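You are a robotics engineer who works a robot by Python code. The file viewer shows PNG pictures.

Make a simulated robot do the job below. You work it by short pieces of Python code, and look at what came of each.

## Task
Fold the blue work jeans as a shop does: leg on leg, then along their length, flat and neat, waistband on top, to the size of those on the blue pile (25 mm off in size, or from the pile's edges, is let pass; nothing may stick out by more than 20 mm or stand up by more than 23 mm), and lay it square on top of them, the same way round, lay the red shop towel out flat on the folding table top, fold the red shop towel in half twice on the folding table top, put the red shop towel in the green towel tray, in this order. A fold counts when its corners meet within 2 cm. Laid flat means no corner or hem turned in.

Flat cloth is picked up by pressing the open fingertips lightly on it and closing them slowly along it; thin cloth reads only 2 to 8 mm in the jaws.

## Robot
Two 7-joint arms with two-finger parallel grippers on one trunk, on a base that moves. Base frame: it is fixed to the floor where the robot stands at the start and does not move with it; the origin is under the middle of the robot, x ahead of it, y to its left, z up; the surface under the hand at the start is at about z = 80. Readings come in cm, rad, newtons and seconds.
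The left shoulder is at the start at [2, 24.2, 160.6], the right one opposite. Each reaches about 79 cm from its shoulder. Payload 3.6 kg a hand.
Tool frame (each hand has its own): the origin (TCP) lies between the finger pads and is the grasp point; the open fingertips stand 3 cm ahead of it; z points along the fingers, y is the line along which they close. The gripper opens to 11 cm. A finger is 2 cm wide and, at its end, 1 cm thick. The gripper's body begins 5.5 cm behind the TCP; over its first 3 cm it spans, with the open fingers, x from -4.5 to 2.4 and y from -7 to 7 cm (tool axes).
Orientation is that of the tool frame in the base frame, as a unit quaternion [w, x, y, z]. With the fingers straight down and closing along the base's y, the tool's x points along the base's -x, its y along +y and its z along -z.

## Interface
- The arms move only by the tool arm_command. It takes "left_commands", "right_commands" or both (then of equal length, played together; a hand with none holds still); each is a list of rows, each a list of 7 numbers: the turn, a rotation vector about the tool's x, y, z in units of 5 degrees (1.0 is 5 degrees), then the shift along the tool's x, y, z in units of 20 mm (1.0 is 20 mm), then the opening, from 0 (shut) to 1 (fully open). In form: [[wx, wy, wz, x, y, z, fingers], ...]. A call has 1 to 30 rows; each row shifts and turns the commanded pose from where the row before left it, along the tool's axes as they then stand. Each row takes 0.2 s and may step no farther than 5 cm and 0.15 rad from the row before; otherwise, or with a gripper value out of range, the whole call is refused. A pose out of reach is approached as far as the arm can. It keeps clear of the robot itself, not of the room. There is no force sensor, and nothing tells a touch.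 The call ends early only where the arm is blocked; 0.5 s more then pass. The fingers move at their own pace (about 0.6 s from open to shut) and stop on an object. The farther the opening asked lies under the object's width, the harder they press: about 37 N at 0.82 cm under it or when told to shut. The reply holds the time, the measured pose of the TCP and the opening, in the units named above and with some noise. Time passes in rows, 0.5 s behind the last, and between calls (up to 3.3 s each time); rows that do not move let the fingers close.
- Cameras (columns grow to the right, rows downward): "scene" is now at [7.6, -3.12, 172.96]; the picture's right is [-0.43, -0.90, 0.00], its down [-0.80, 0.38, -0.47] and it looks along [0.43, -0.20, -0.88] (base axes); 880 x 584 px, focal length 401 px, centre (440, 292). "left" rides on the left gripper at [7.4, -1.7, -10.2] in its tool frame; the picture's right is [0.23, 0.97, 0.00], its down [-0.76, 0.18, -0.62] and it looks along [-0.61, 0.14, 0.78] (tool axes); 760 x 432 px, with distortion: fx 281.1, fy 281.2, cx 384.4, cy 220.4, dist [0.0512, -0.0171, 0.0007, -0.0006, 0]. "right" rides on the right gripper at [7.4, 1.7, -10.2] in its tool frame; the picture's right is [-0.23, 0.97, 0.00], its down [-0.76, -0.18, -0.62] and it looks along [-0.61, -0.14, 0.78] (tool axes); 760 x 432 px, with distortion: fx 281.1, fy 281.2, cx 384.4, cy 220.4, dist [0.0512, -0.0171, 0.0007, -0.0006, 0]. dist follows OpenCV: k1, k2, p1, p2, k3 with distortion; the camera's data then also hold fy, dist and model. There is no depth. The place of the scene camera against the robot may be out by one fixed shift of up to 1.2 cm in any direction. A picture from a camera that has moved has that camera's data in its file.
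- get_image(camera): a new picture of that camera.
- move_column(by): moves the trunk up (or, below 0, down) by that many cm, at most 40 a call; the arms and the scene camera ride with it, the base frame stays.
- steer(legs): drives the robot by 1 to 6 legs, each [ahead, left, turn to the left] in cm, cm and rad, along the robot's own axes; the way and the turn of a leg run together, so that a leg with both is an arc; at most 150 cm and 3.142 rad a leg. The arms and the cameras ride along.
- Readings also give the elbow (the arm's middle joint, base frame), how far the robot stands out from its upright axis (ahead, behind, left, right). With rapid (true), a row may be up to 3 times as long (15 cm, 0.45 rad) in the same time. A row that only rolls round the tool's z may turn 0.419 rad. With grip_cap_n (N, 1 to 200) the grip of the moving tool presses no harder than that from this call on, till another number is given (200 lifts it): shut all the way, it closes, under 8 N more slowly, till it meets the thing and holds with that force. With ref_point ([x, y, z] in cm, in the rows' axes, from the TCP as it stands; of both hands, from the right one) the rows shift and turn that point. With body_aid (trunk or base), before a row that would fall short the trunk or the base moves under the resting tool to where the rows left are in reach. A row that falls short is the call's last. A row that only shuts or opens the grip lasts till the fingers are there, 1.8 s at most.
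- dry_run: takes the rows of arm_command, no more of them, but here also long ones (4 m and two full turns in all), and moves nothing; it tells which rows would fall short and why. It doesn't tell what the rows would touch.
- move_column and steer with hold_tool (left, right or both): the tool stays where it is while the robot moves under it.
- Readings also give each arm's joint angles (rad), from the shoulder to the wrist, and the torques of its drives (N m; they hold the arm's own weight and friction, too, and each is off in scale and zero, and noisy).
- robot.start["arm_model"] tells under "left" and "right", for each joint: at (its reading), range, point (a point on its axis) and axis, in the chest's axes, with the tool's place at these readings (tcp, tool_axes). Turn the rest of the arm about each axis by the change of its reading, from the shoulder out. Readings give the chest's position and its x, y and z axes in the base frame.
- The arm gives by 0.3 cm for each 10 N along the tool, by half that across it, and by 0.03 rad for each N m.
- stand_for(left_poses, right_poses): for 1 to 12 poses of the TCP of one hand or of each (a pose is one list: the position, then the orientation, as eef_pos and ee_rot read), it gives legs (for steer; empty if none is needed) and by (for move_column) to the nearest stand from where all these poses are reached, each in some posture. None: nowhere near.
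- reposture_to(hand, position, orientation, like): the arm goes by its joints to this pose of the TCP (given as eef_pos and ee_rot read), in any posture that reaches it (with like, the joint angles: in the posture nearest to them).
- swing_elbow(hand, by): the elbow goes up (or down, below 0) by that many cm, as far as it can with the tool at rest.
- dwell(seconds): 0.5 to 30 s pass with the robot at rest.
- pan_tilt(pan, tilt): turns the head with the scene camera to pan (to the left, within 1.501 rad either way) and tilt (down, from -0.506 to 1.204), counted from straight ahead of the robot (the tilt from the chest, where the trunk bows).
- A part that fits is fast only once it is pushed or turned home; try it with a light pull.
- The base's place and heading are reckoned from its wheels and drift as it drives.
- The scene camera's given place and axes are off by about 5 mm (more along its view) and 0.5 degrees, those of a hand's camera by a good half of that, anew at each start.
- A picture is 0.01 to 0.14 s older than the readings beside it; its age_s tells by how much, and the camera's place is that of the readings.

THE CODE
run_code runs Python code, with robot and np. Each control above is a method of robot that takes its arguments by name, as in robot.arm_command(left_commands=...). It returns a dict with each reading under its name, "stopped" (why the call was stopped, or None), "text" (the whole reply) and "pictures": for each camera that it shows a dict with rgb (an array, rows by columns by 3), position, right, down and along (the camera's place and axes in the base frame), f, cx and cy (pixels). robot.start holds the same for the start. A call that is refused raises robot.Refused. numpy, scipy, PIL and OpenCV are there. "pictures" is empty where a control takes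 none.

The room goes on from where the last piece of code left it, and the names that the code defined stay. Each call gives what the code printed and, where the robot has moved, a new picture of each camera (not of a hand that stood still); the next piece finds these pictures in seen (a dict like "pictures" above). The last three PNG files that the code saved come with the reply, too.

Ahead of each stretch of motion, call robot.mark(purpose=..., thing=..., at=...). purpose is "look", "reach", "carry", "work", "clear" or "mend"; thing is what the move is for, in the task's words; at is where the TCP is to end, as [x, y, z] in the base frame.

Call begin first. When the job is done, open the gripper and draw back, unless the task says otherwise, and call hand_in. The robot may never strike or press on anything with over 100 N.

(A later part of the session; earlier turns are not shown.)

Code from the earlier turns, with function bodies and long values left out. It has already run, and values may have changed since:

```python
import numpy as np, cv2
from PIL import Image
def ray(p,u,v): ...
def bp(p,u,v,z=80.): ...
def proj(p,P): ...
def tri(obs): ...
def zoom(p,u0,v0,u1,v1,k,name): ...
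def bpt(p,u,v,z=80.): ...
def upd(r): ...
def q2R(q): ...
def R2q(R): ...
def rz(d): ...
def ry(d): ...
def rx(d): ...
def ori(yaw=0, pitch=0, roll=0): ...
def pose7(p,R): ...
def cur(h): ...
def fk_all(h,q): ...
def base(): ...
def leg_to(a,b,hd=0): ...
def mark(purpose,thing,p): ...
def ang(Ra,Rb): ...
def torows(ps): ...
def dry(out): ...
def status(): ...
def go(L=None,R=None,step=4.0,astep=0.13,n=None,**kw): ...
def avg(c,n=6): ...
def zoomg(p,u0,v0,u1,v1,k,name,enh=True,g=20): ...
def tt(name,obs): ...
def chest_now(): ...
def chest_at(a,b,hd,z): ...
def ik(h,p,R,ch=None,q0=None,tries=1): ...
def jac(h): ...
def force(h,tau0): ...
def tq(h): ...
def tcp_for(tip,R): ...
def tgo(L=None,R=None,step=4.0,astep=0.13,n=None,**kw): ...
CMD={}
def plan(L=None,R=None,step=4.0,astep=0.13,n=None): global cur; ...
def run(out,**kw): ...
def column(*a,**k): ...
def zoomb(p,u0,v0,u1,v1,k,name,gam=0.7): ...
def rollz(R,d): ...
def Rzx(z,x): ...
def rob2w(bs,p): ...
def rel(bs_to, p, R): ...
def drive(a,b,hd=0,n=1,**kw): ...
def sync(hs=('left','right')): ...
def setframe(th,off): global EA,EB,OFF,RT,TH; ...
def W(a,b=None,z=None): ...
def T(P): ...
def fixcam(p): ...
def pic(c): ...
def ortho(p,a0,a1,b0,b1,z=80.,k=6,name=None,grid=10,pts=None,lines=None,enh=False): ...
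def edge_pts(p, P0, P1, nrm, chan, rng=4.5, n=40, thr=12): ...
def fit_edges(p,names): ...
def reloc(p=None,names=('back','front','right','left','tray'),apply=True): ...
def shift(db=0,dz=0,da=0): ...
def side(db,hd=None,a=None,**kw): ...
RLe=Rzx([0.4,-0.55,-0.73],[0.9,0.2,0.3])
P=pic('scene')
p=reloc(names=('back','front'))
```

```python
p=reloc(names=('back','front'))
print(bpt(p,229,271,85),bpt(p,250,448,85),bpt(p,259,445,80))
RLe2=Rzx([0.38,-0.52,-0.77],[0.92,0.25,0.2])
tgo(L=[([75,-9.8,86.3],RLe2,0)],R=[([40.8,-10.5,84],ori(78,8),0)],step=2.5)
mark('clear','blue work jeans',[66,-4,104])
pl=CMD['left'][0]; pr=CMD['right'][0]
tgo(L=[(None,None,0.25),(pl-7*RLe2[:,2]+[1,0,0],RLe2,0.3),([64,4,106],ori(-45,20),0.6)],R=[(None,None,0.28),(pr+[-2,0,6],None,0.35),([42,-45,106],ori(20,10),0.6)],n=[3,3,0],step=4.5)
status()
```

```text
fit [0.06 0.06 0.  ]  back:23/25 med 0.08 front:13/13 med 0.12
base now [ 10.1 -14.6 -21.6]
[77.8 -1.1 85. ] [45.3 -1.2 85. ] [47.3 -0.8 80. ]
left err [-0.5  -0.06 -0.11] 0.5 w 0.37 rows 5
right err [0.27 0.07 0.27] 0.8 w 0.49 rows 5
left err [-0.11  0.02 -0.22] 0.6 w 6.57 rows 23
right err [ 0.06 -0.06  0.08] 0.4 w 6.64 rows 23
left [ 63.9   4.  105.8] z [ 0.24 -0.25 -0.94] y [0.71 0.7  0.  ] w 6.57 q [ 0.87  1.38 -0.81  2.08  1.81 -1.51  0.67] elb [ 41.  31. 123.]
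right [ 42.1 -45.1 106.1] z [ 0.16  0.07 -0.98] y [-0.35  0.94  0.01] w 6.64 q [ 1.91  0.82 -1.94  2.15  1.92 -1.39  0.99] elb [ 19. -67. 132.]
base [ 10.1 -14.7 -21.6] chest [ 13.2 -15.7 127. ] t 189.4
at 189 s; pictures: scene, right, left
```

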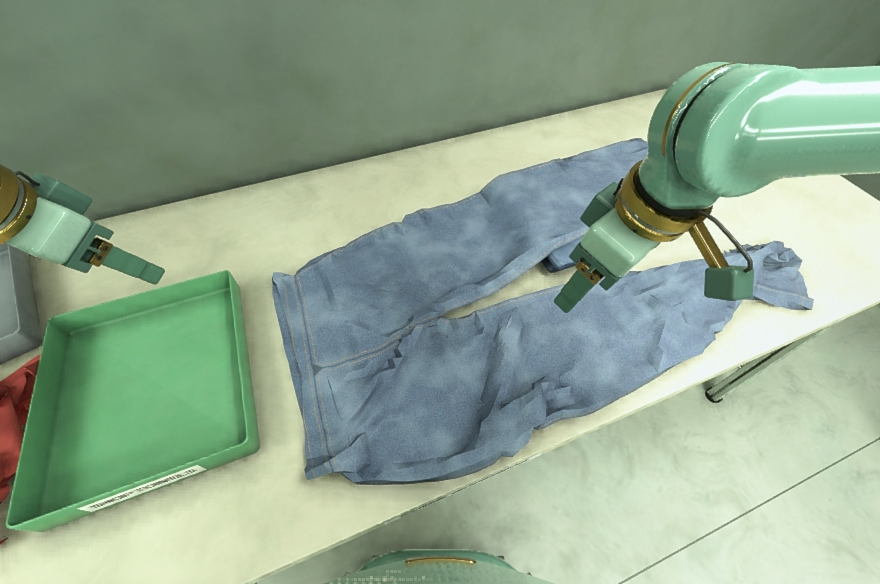

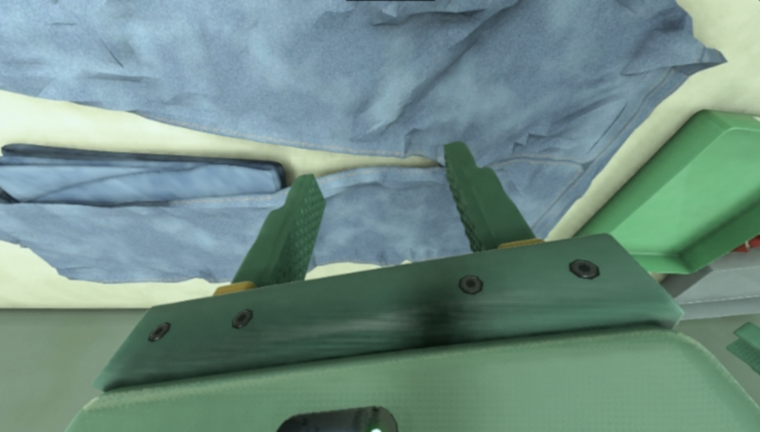

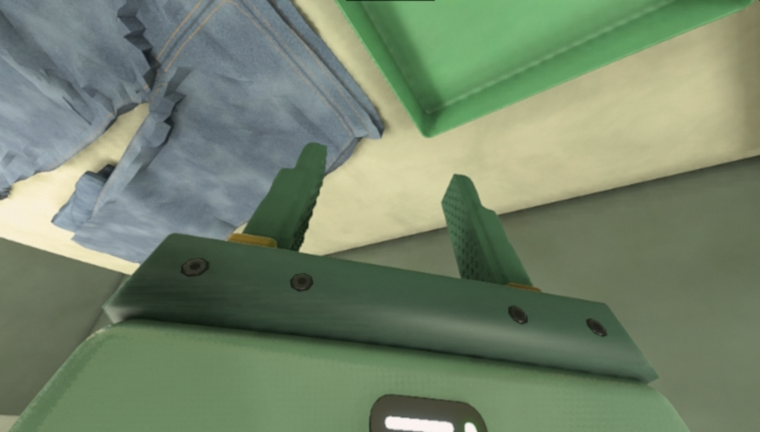

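```python
def avg(c,n=4):
    ps=[pic(c) for i in range(n)]; p=dict(ps[-1]); p['rgb']=np.mean([q['rgb'] for q in ps],0).round().astype(np.uint8); return p
S8={c:avg(c) for c in ('scene','left','right')}
ortho(S8['scene'],25,95,-115,5,z=80.6,k=12,name='a.png',enh=True)
ortho(S8['right'],25,95,-115,5,z=80.6,k=12,name='b.png',enh=True);
```

```text
at 189 s; pictures: a.png, b.png
```

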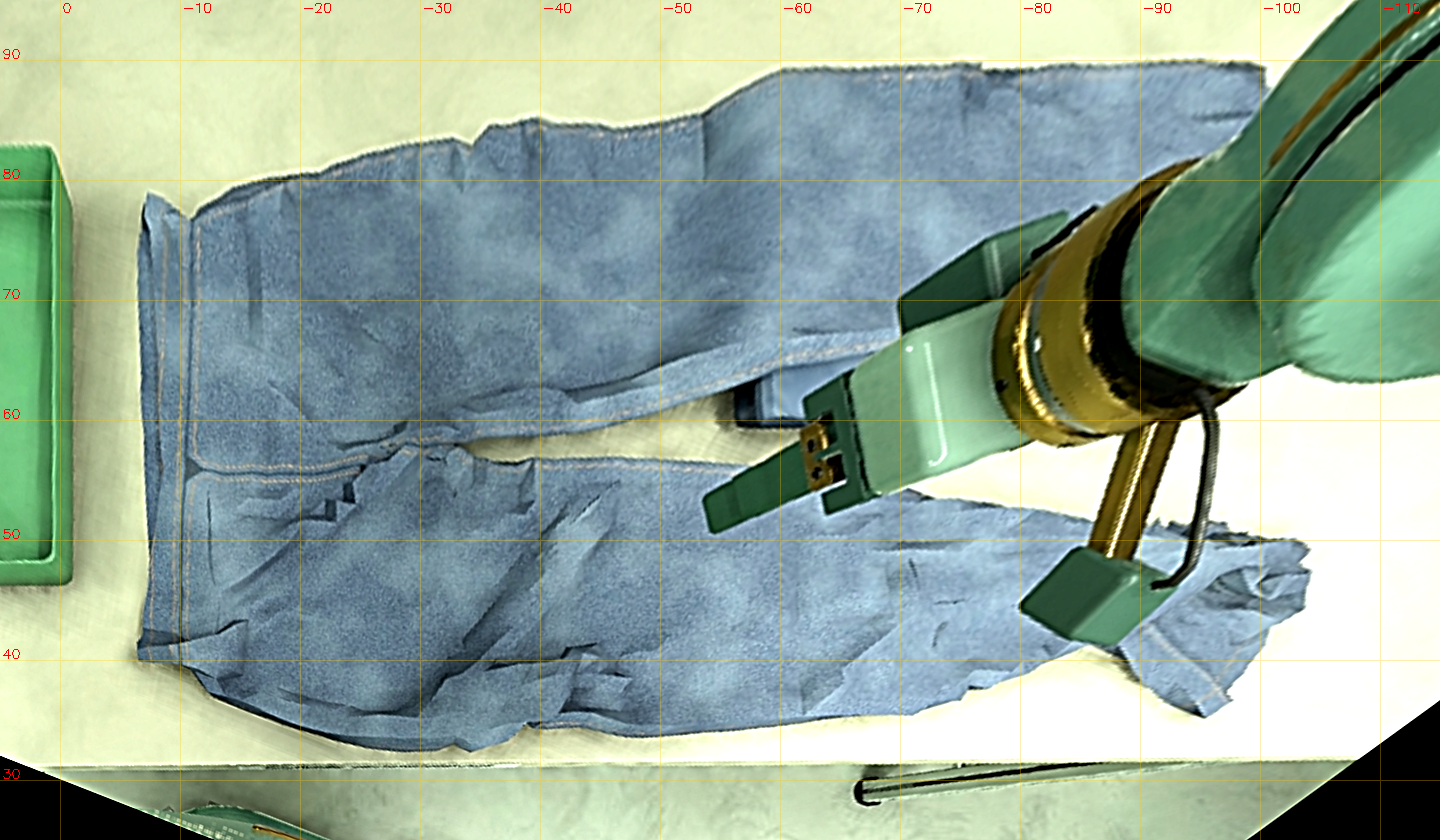

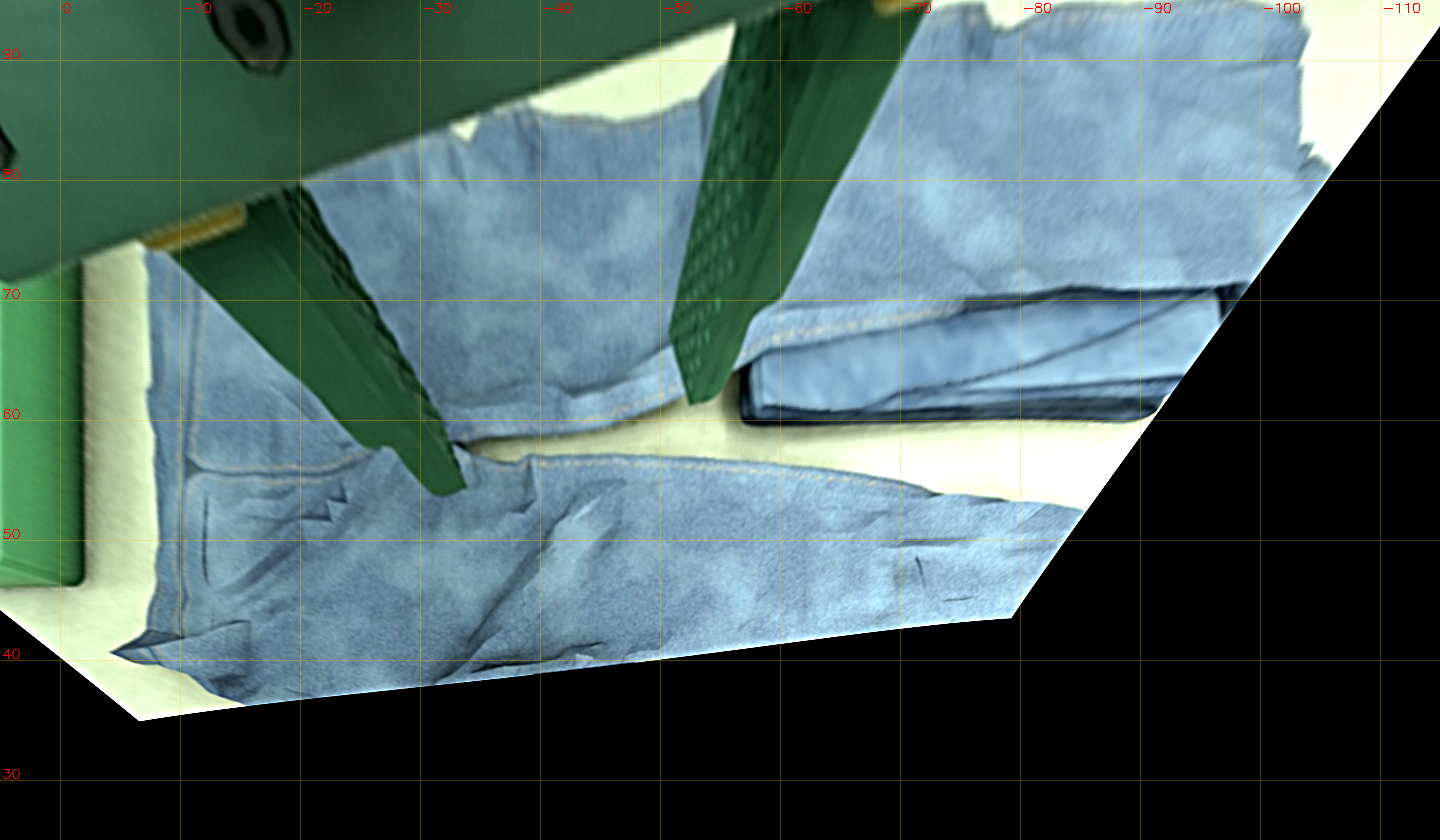

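```python
mark('reach','blue work jeans',[42,-100,100])
drive(5,-88,-20)
p=reloc(names=('back','front','right'))
tgo(L=[([66,-92,104],ori(-55,20),0.6)],R=[([40,-116,102],ori(65,10),0.6)],step=4.5)
status()
```

```text
base [  6.  -87.2 -19.7] None
fit [ 0.21 -0.53 -0.57]  back:23/26 med 0.09 front:12/12 med 0.13 right:35/38 med -0.00
base now [  5.5 -87.8 -19.5]
left err [-0.27 -0.24  0.  ] 0.2 w 6.57 rows 6
right err [-0.1   0.24  0.05] 0.4 w 6.64 rows 6
left [ 65.7 -92.2 104. ] z [ 0.2  -0.28 -0.94] y [ 0.82  0.58 -0.  ] w 6.57 q [ 1.2   0.51 -1.    1.47  1.63 -1.79  0.71] elb [ 47. -63. 116.]
right [  39.9 -115.8  102. ] z [ 0.08  0.15 -0.98] y [-0.91  0.43 -0.01] w 6.64 q [ 1.71  0.77 -1.84  2.01  1.94 -1.39  0.16] elb [  19. -139.  128.]
base [  5.5 -87.8 -19.3] chest [  8.6 -88.8 127.1] t 195.5
at 195 s; pictures: scene, right, left
```

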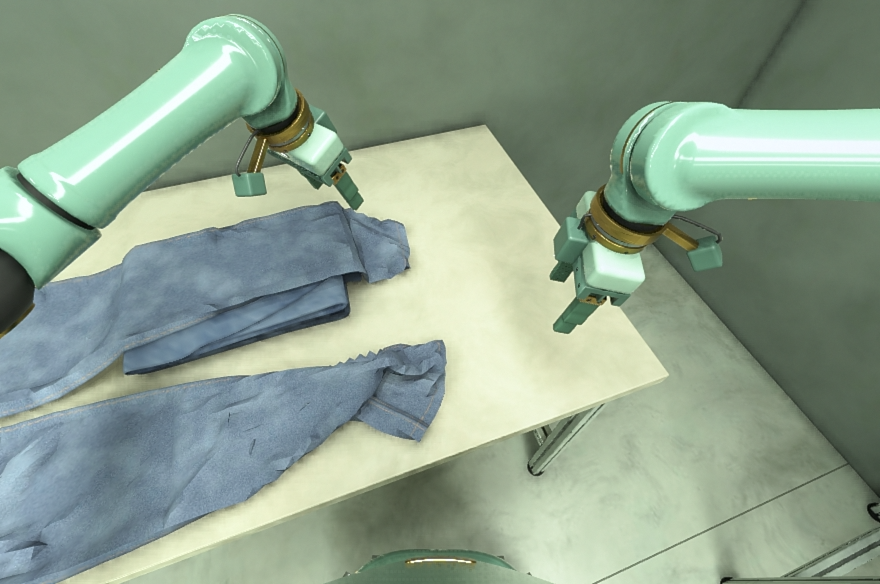

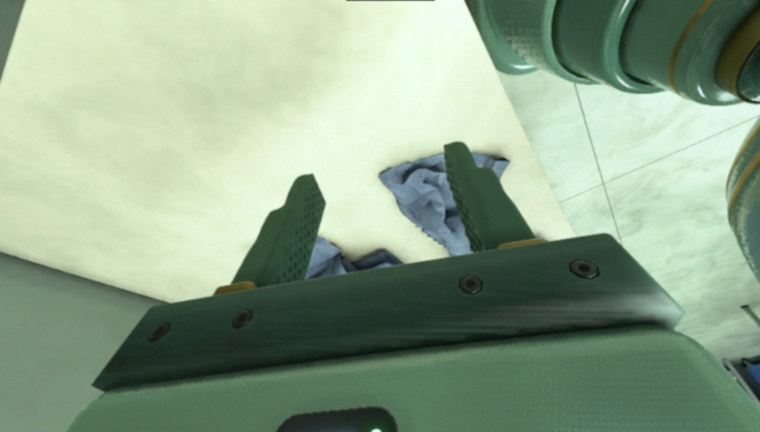

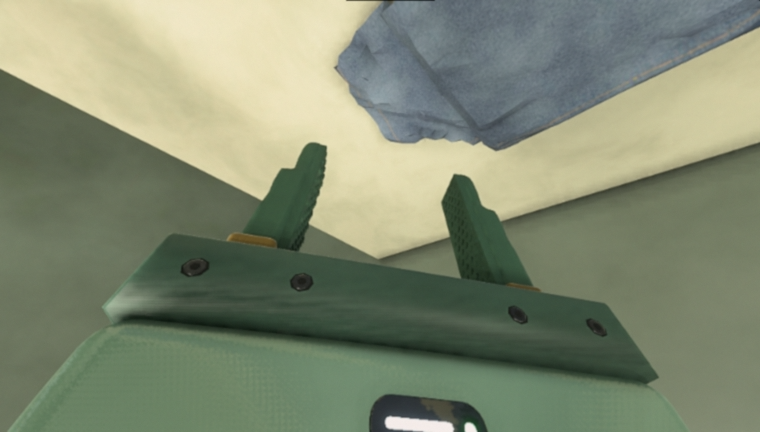

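```python
S9={c:avg(c,8) for c in ('scene','left','right')}
ortho(S9['scene'],30,60,-110,-65,z=80.8,k=30,name='a.png',enh=True,grid=5)
zoomb(S9['right'],360,130,530,270,7,'b.png',gam=.9)
zoomb(S9['left'],320,0,520,165,6,'c.png',gam=.9)
```

```text
at 195 s; pictures: a.png, b.png, c.png
```

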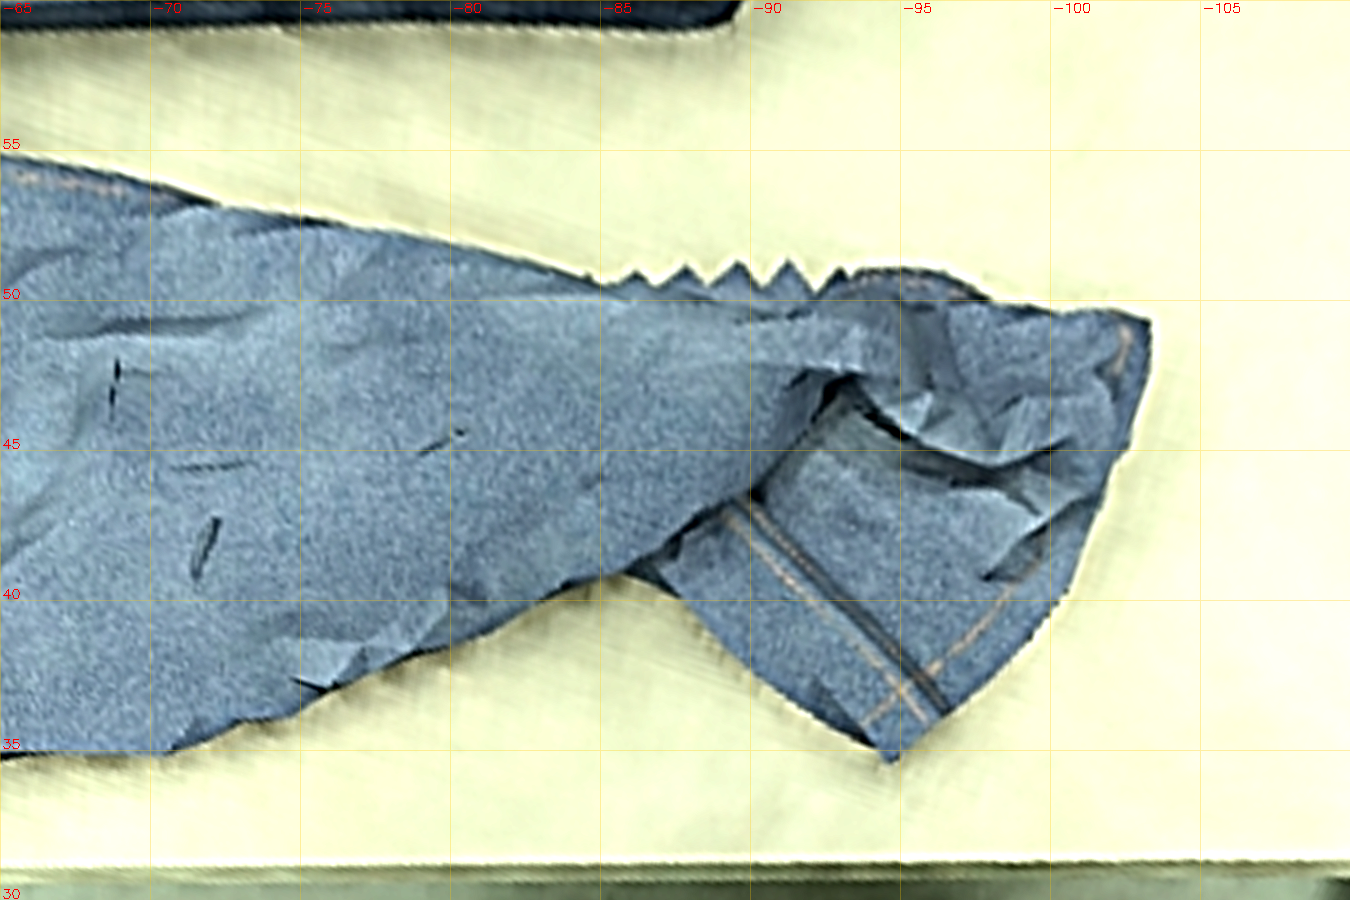

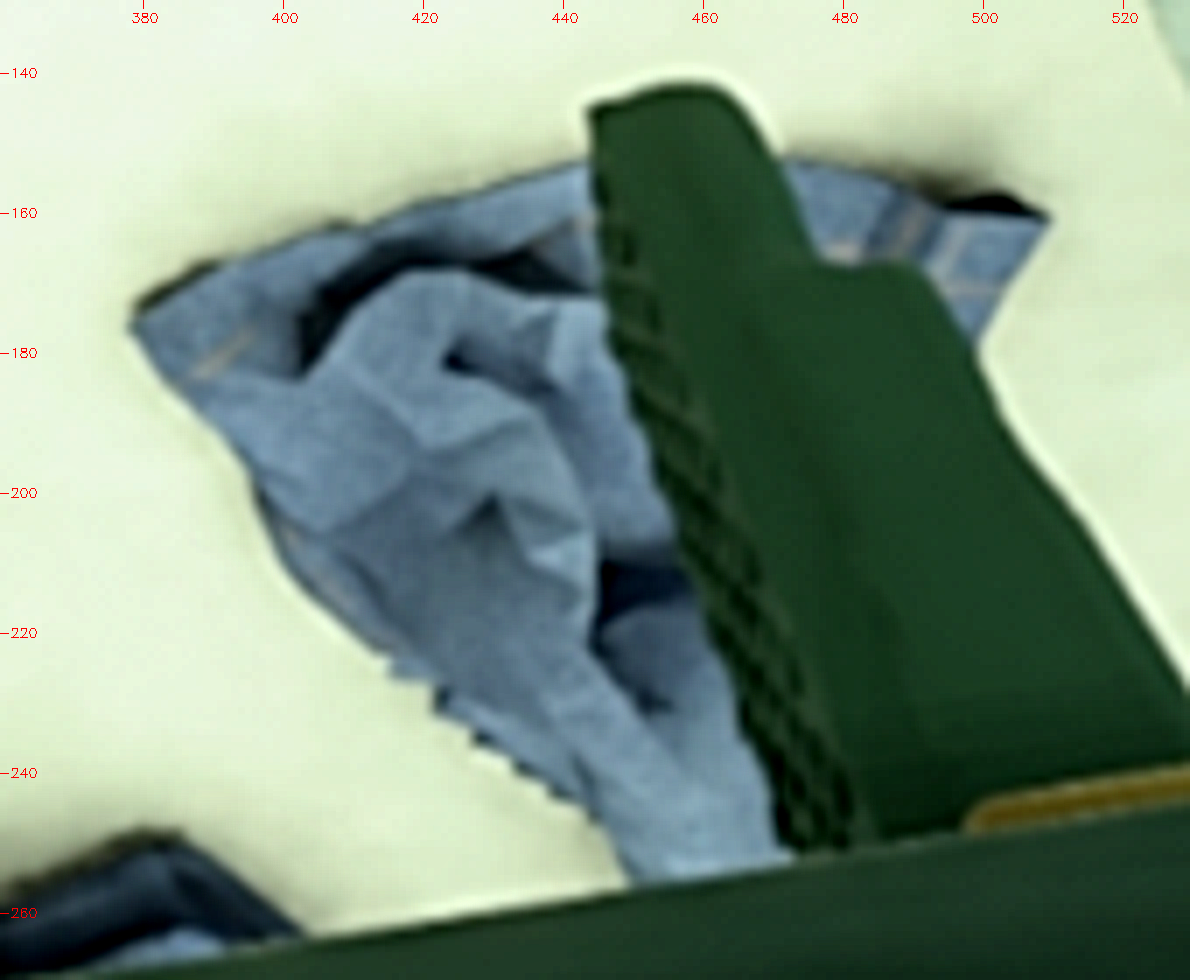

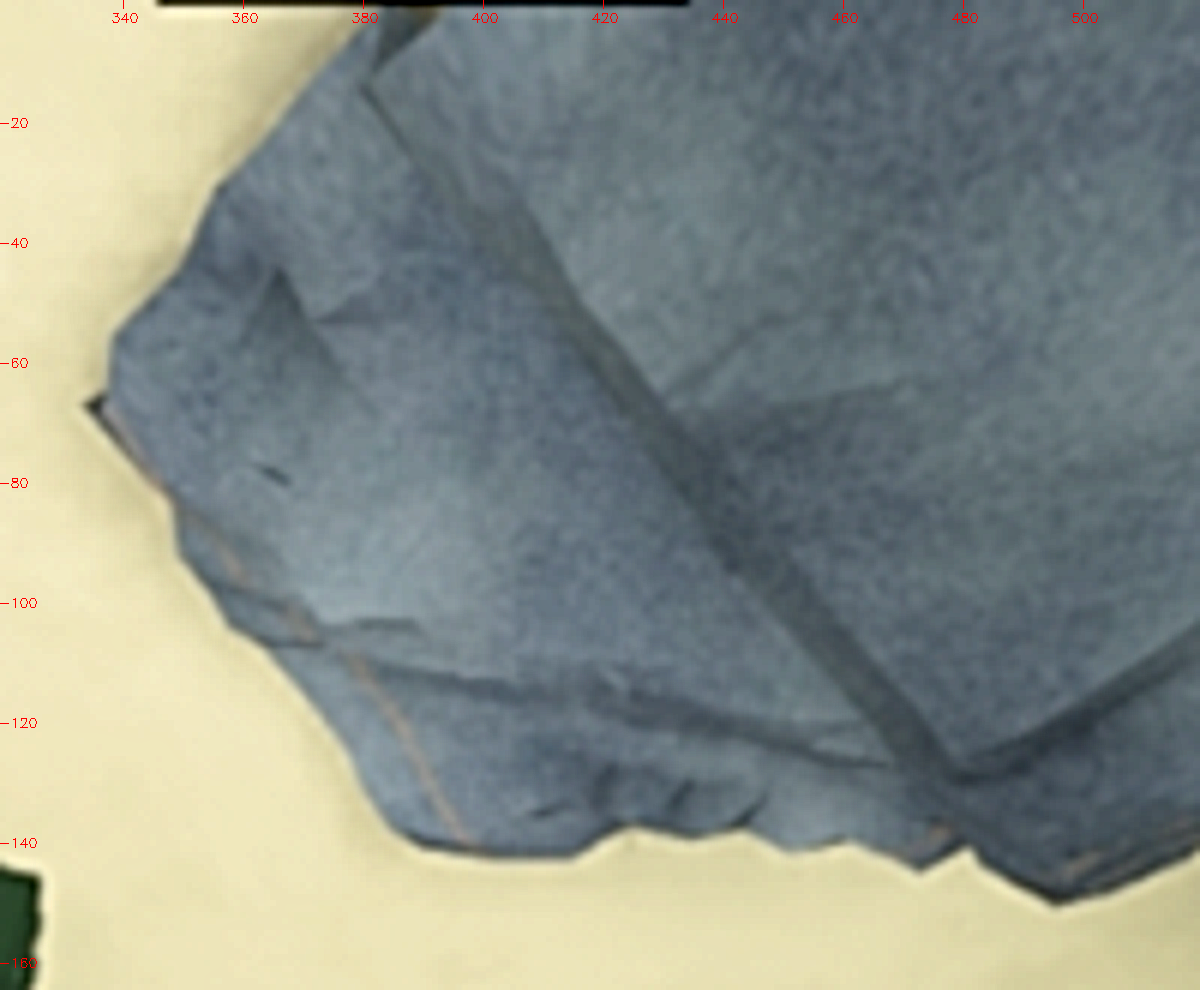

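```python
print(bpt(S9['right'],378,176,80.6),bpt(S9['right'],509,160,81))
tt('far corner',[(S9['right'],378,176),(S9['scene'],444,340)])
tt('near corner',[(S9['right'],509,160),(S9['scene'],421,441)])
RR=ori(80,0)
g=np.array([48.6,-101.6,83.0])
mark('reach','blue work jeans',g)
tgo(R=[(g+[0,0,7],RR,0.56),(g+[0,0,2.5],RR,0.56)],step=[4,2.5])
```

```text
[  49.6 -103.6   80.6] [ 34.7 -95.   81. ]
far corner [  49.4 -103.7   80.6] [(0.9, -1.0), (-0.3, -1.1)]
near corner [ 34.6 -95.   80.9] [(0.6, -0.7), (-0.4, -0.7)]
right err [ 0.08 -0.01  0.01] 0.3 w 6.18 rows 8
at 198 s; pictures: scene, right
```

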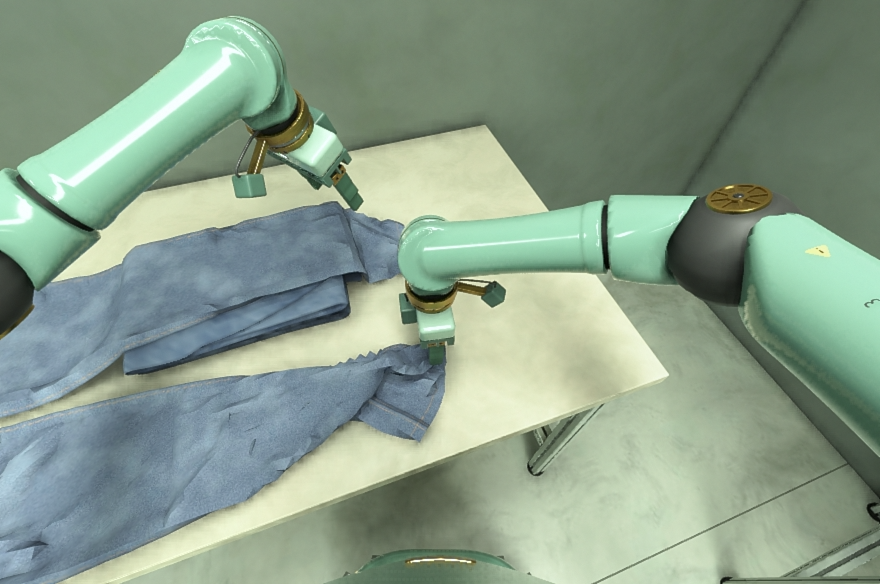

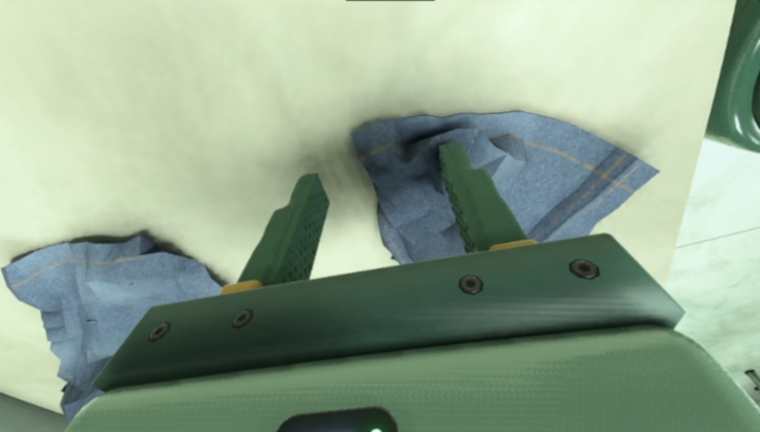

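```python
t0=tq('right')
g=np.array([48.8,-101.9,83.1])
go(R=[(g,RR,0.56)],step=1.5); print(cur('right')[0],force('right',t0))
mark('work','blue work jeans',[38,-106,104])
go(R=[(g-[1.2,-0.2,0],None,0),(None,None,0)],n=[7,2]); print(cur('right')[0],force('right',t0))
tgo(R=[([46,-101,94],RR,0),([39,-102,106],ori(85,0),0)],step=3)
status()
```

```text
right err [-0.05  0.12  0.33] 0.1 w 6.18 rows 2
[  48.75019104 -101.77557055   83.43      ] [-3.2 -1.6 10.1]
right err [0.21 0.03 0.32] 0.3 w 0.41 rows 9
[  47.80773706 -101.66657287   83.42      ] [ 1.9  0.5 12.2]
right err [0.04 0.02 0.04] 0.5 w 0.4 rows 9
left [ 65.8 -92.3 104. ] z [ 0.2  -0.28 -0.94] y [ 0.82  0.58 -0.  ] w 6.57 q [ 1.19  0.52 -1.    1.47  1.63 -1.79  0.71] elb [ 47. -63. 116.]
right [  39. -102.  106.] z [ 0.  0. -1.] y [-1.    0.09 -0.  ] w 0.4 q [ 1.85  0.29 -1.83  1.97  2.13 -1.56  0.29] elb [  29. -128.  132.]
base [  5.5 -87.8 -19.5] chest [  8.5 -88.9 126.8] t 203.3
at 203 s; pictures: scene, right
```

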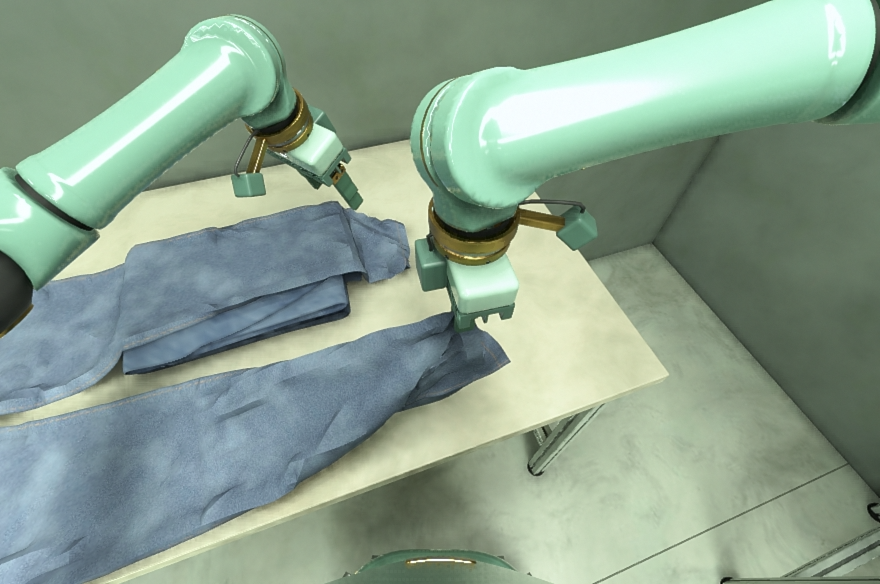

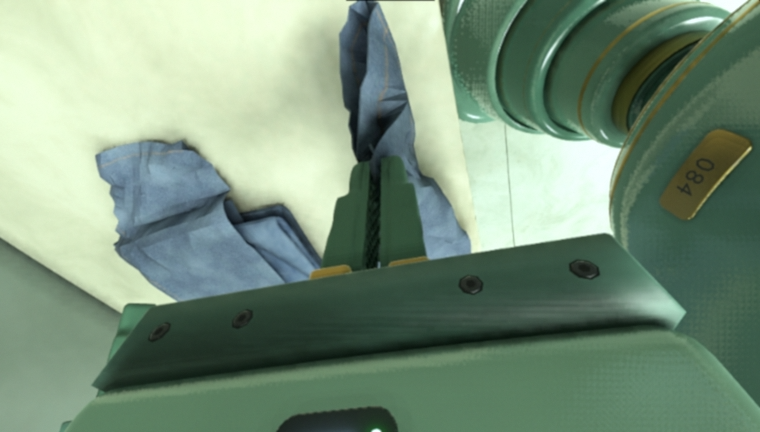

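```python
tgo(R=[([48,-104,103],ori(88,0),0),([46,-106,97.5],ori(90,0),0),([40,-108.5,91],ori(90,0),0),([35,-110,85.5],ori(90,0),0)],step=2.5)
status()
```

```text
right err [ 0.09 -0.14  0.11] 0.2 w 0.4 rows 15
left [ 65.8 -92.3 104. ] z [ 0.2  -0.28 -0.94] y [ 0.82  0.58 -0.  ] w 6.57 q [ 1.2   0.52 -1.    1.47  1.63 -1.79  0.71] elb [ 47. -63. 116.]
right [  35.1 -110.1   85.6] z [-0. -0. -1.] y [-1.  0.  0.] w 0.4 q [ 1.37  0.51 -2.    1.91  1.5  -1.36  0.04] elb [  24. -133.  117.]
base [  5.5 -87.8 -19.5] chest [  8.5 -88.9 126.8] t 208.7
at 209 s; pictures: scene, right
```

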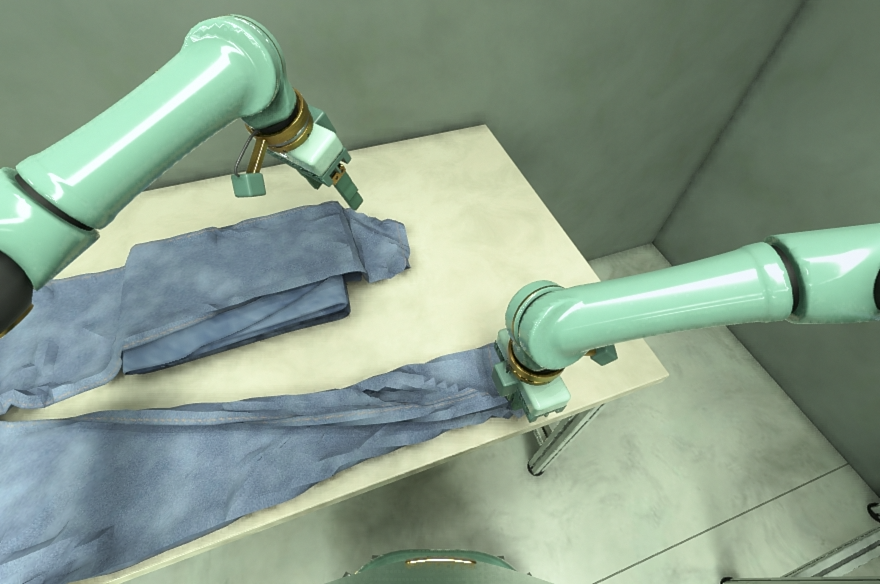

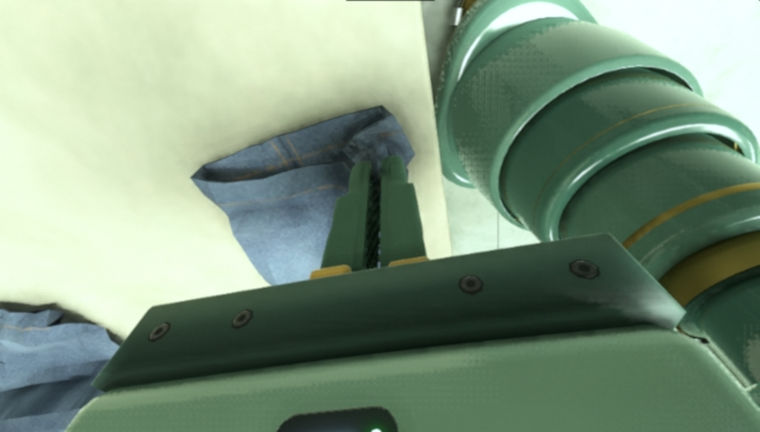

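```python
S10={c:avg(c,6) for c in ('scene','right')}
ortho(S10['scene'],26,62,-118,-30,z=81,k=17,name='a.png',enh=True,grid=5)
zoomb(S10['right'],180,90,430,300,5,'b.png',gam=.8)
```

```text
at 209 s; pictures: a.png, b.png
```

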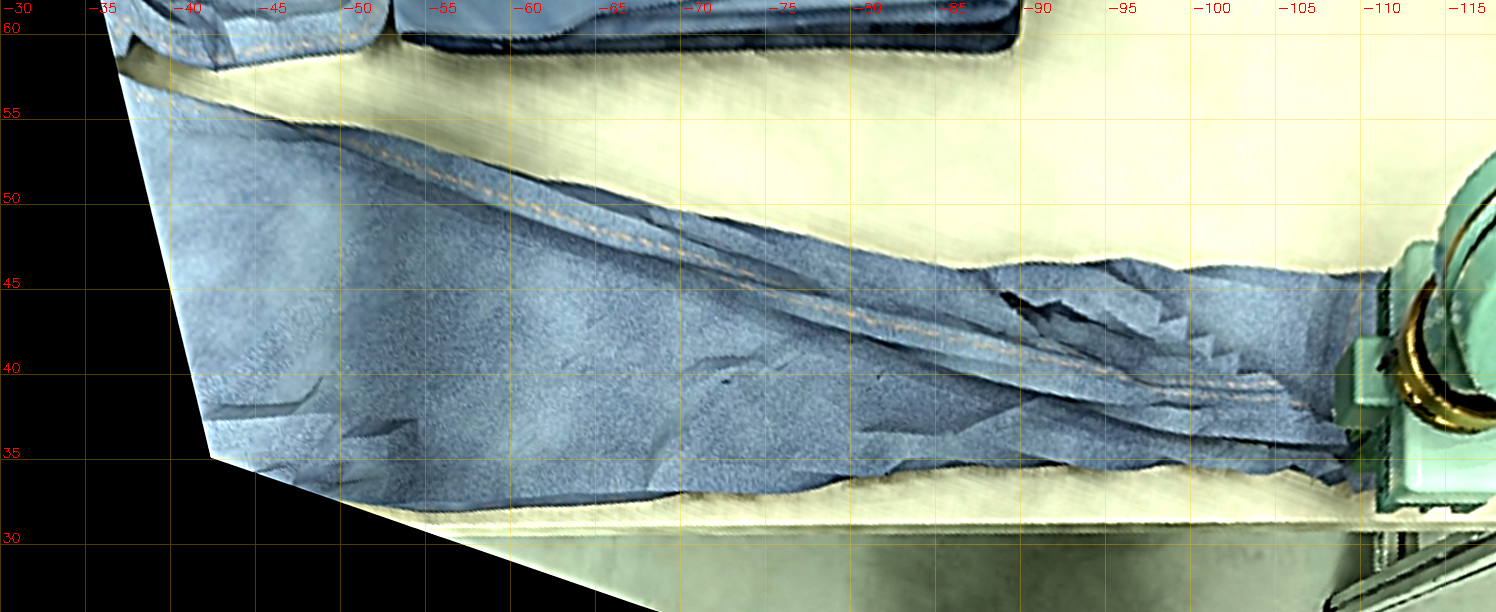

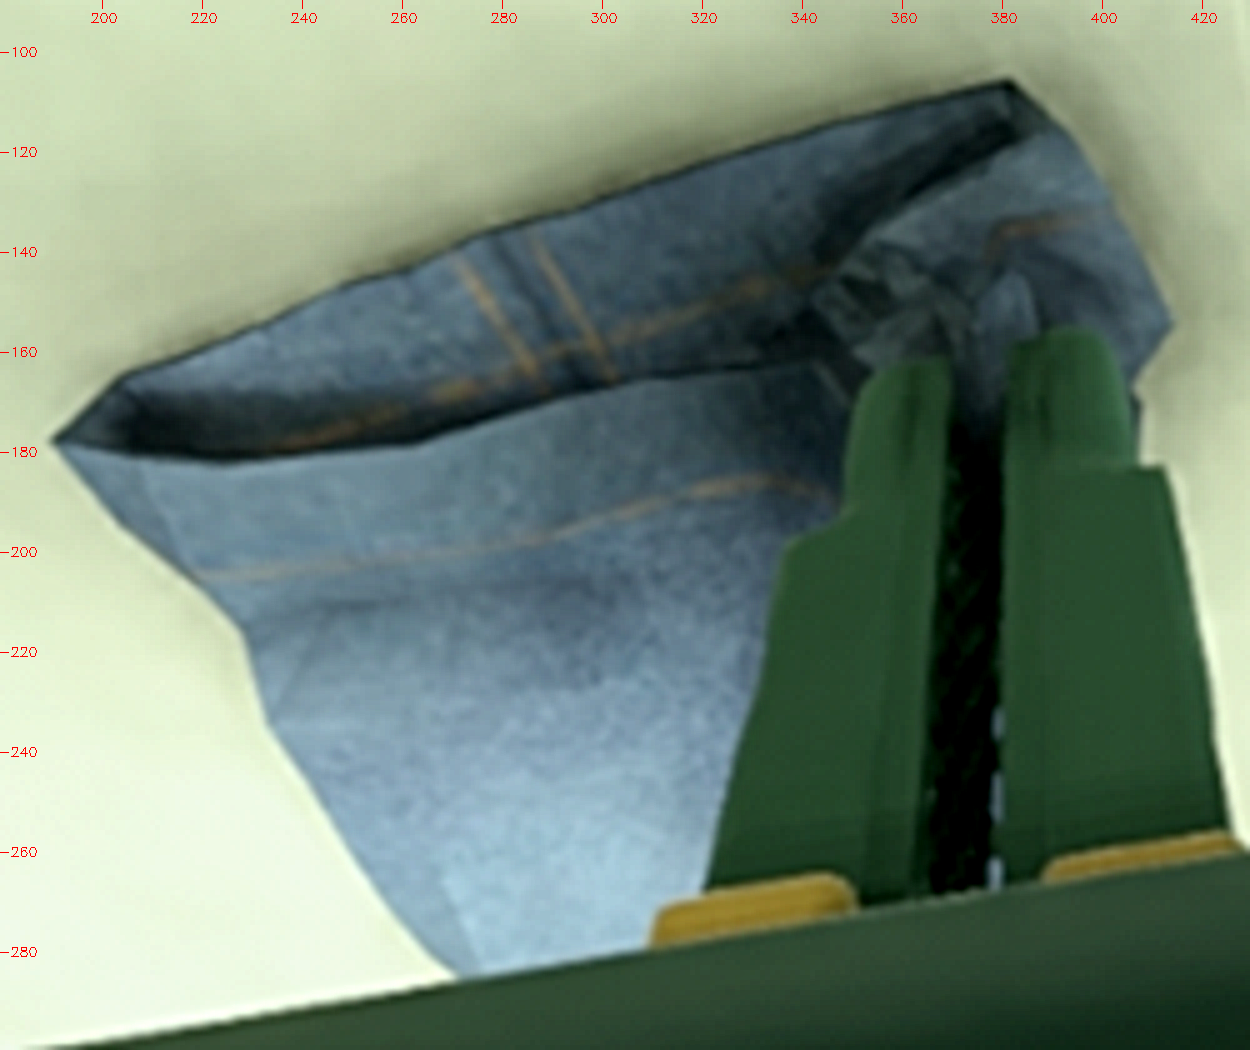

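```python
mark('mend','blue work jeans',[51,-111,85.5])
tgo(R=[([38,-107,98],ori(90,0),0),([40,-104.5,107],ori(90,0),0)],step=3)
P=pic('scene'); Image.fromarray(P['rgb']).save('a.png')
P=pic('right'); Image.fromarray(P['rgb']).save('b.png')
tgo(R=[([38.5,-107,99],ori(90,0),0),([45,-110,92],ori(90,0),0),([51,-111.5,85.5],ori(90,0),0)],step=2.5)
S10={c:avg(c,3) for c in ('scene','right')}
ortho(S10['scene'],26,62,-118,-30,z=81,k=17,name='c.png',enh=True,grid=5);
```

```text
right err [ 0.15 -0.17  0.12] 0.3 w 0.4 rows 9
right err [ 0.1  -0.16  0.27] 0.2 w 0.4 rows 13
at 216 s; pictures: scene, right, a.png, b.png, c.png
```

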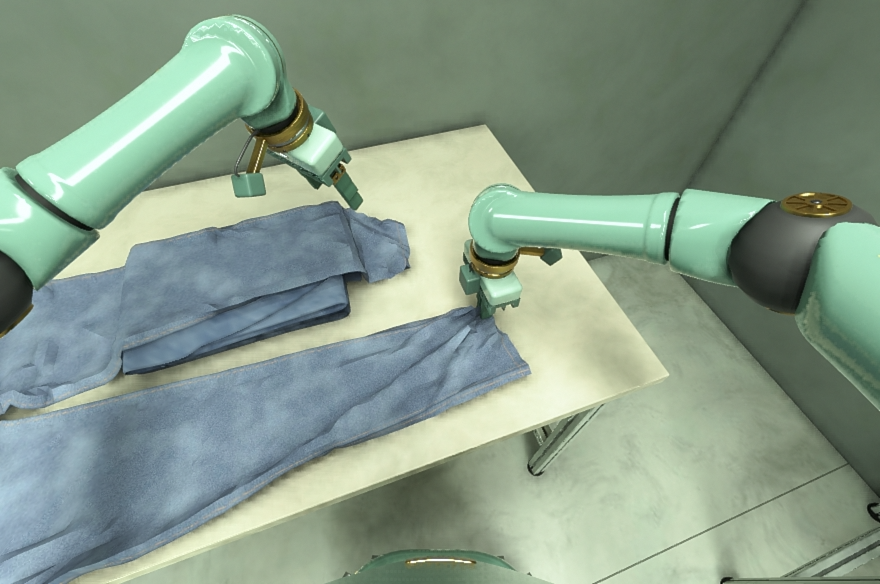

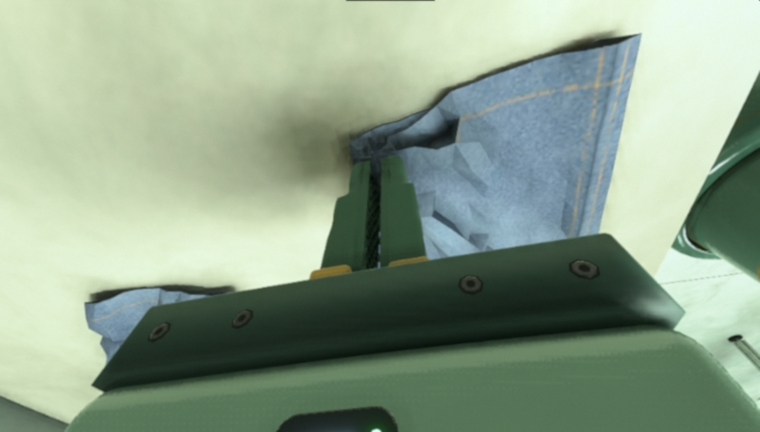

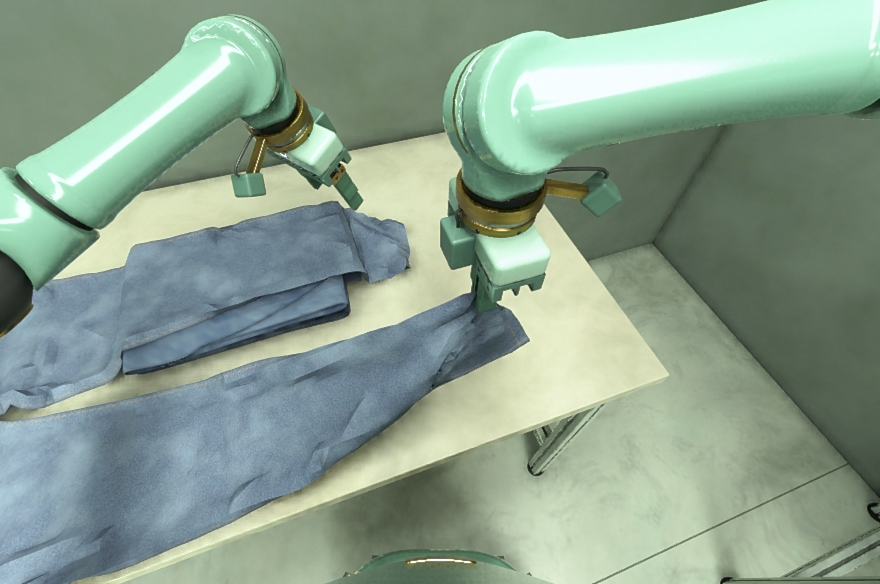

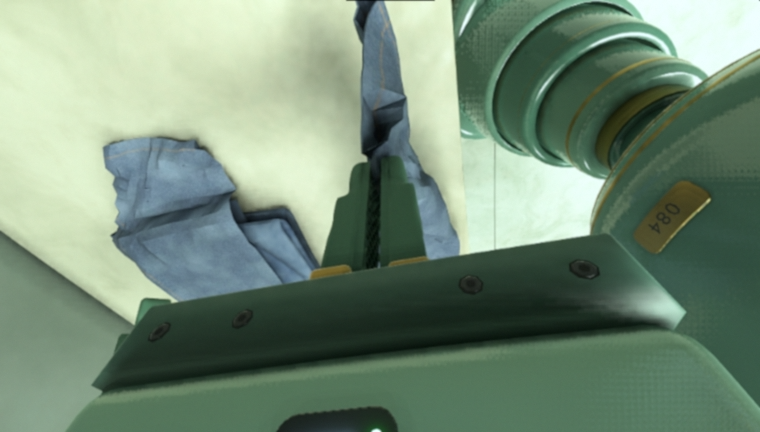

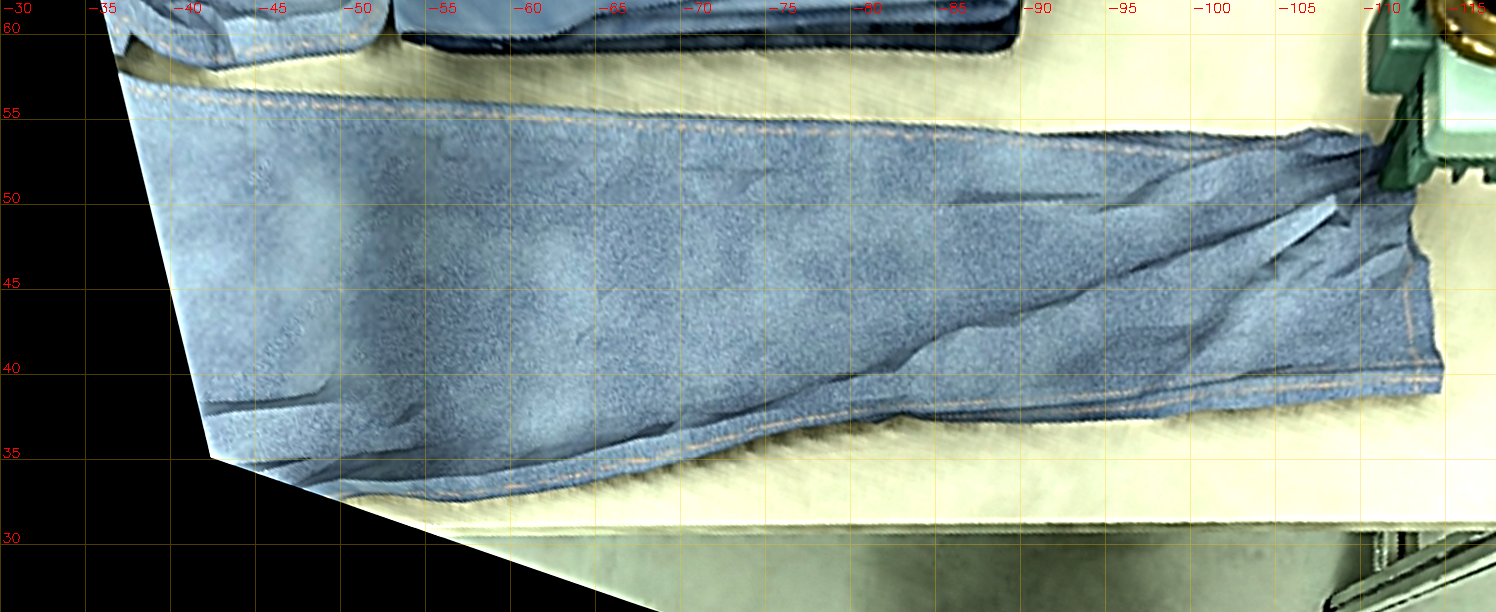

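```python
mark('clear','blue work jeans',[39,-116,96])
tgo(R=[([52,-111.5,84],None,0),(None,None,0.28),([53.5,-113,90],None,0.35),([42,-120,98],ori(75,5),0.55)],step=3,n=[0,3,0,0])
S10={c:avg(c,4) for c in ('scene','right')}
ortho(S10['scene'],26,62,-122,-34,z=80.8,k=17,name='a.png',enh=True,grid=5)
zoomb(S10['right'],220,80,560,270,4,'b.png',gam=.85)
```

```text
right err [ 0.25 -0.03  0.13] 0.3 w 6.01 rows 13
at 219 s; pictures: scene, right, a.png, b.png
```

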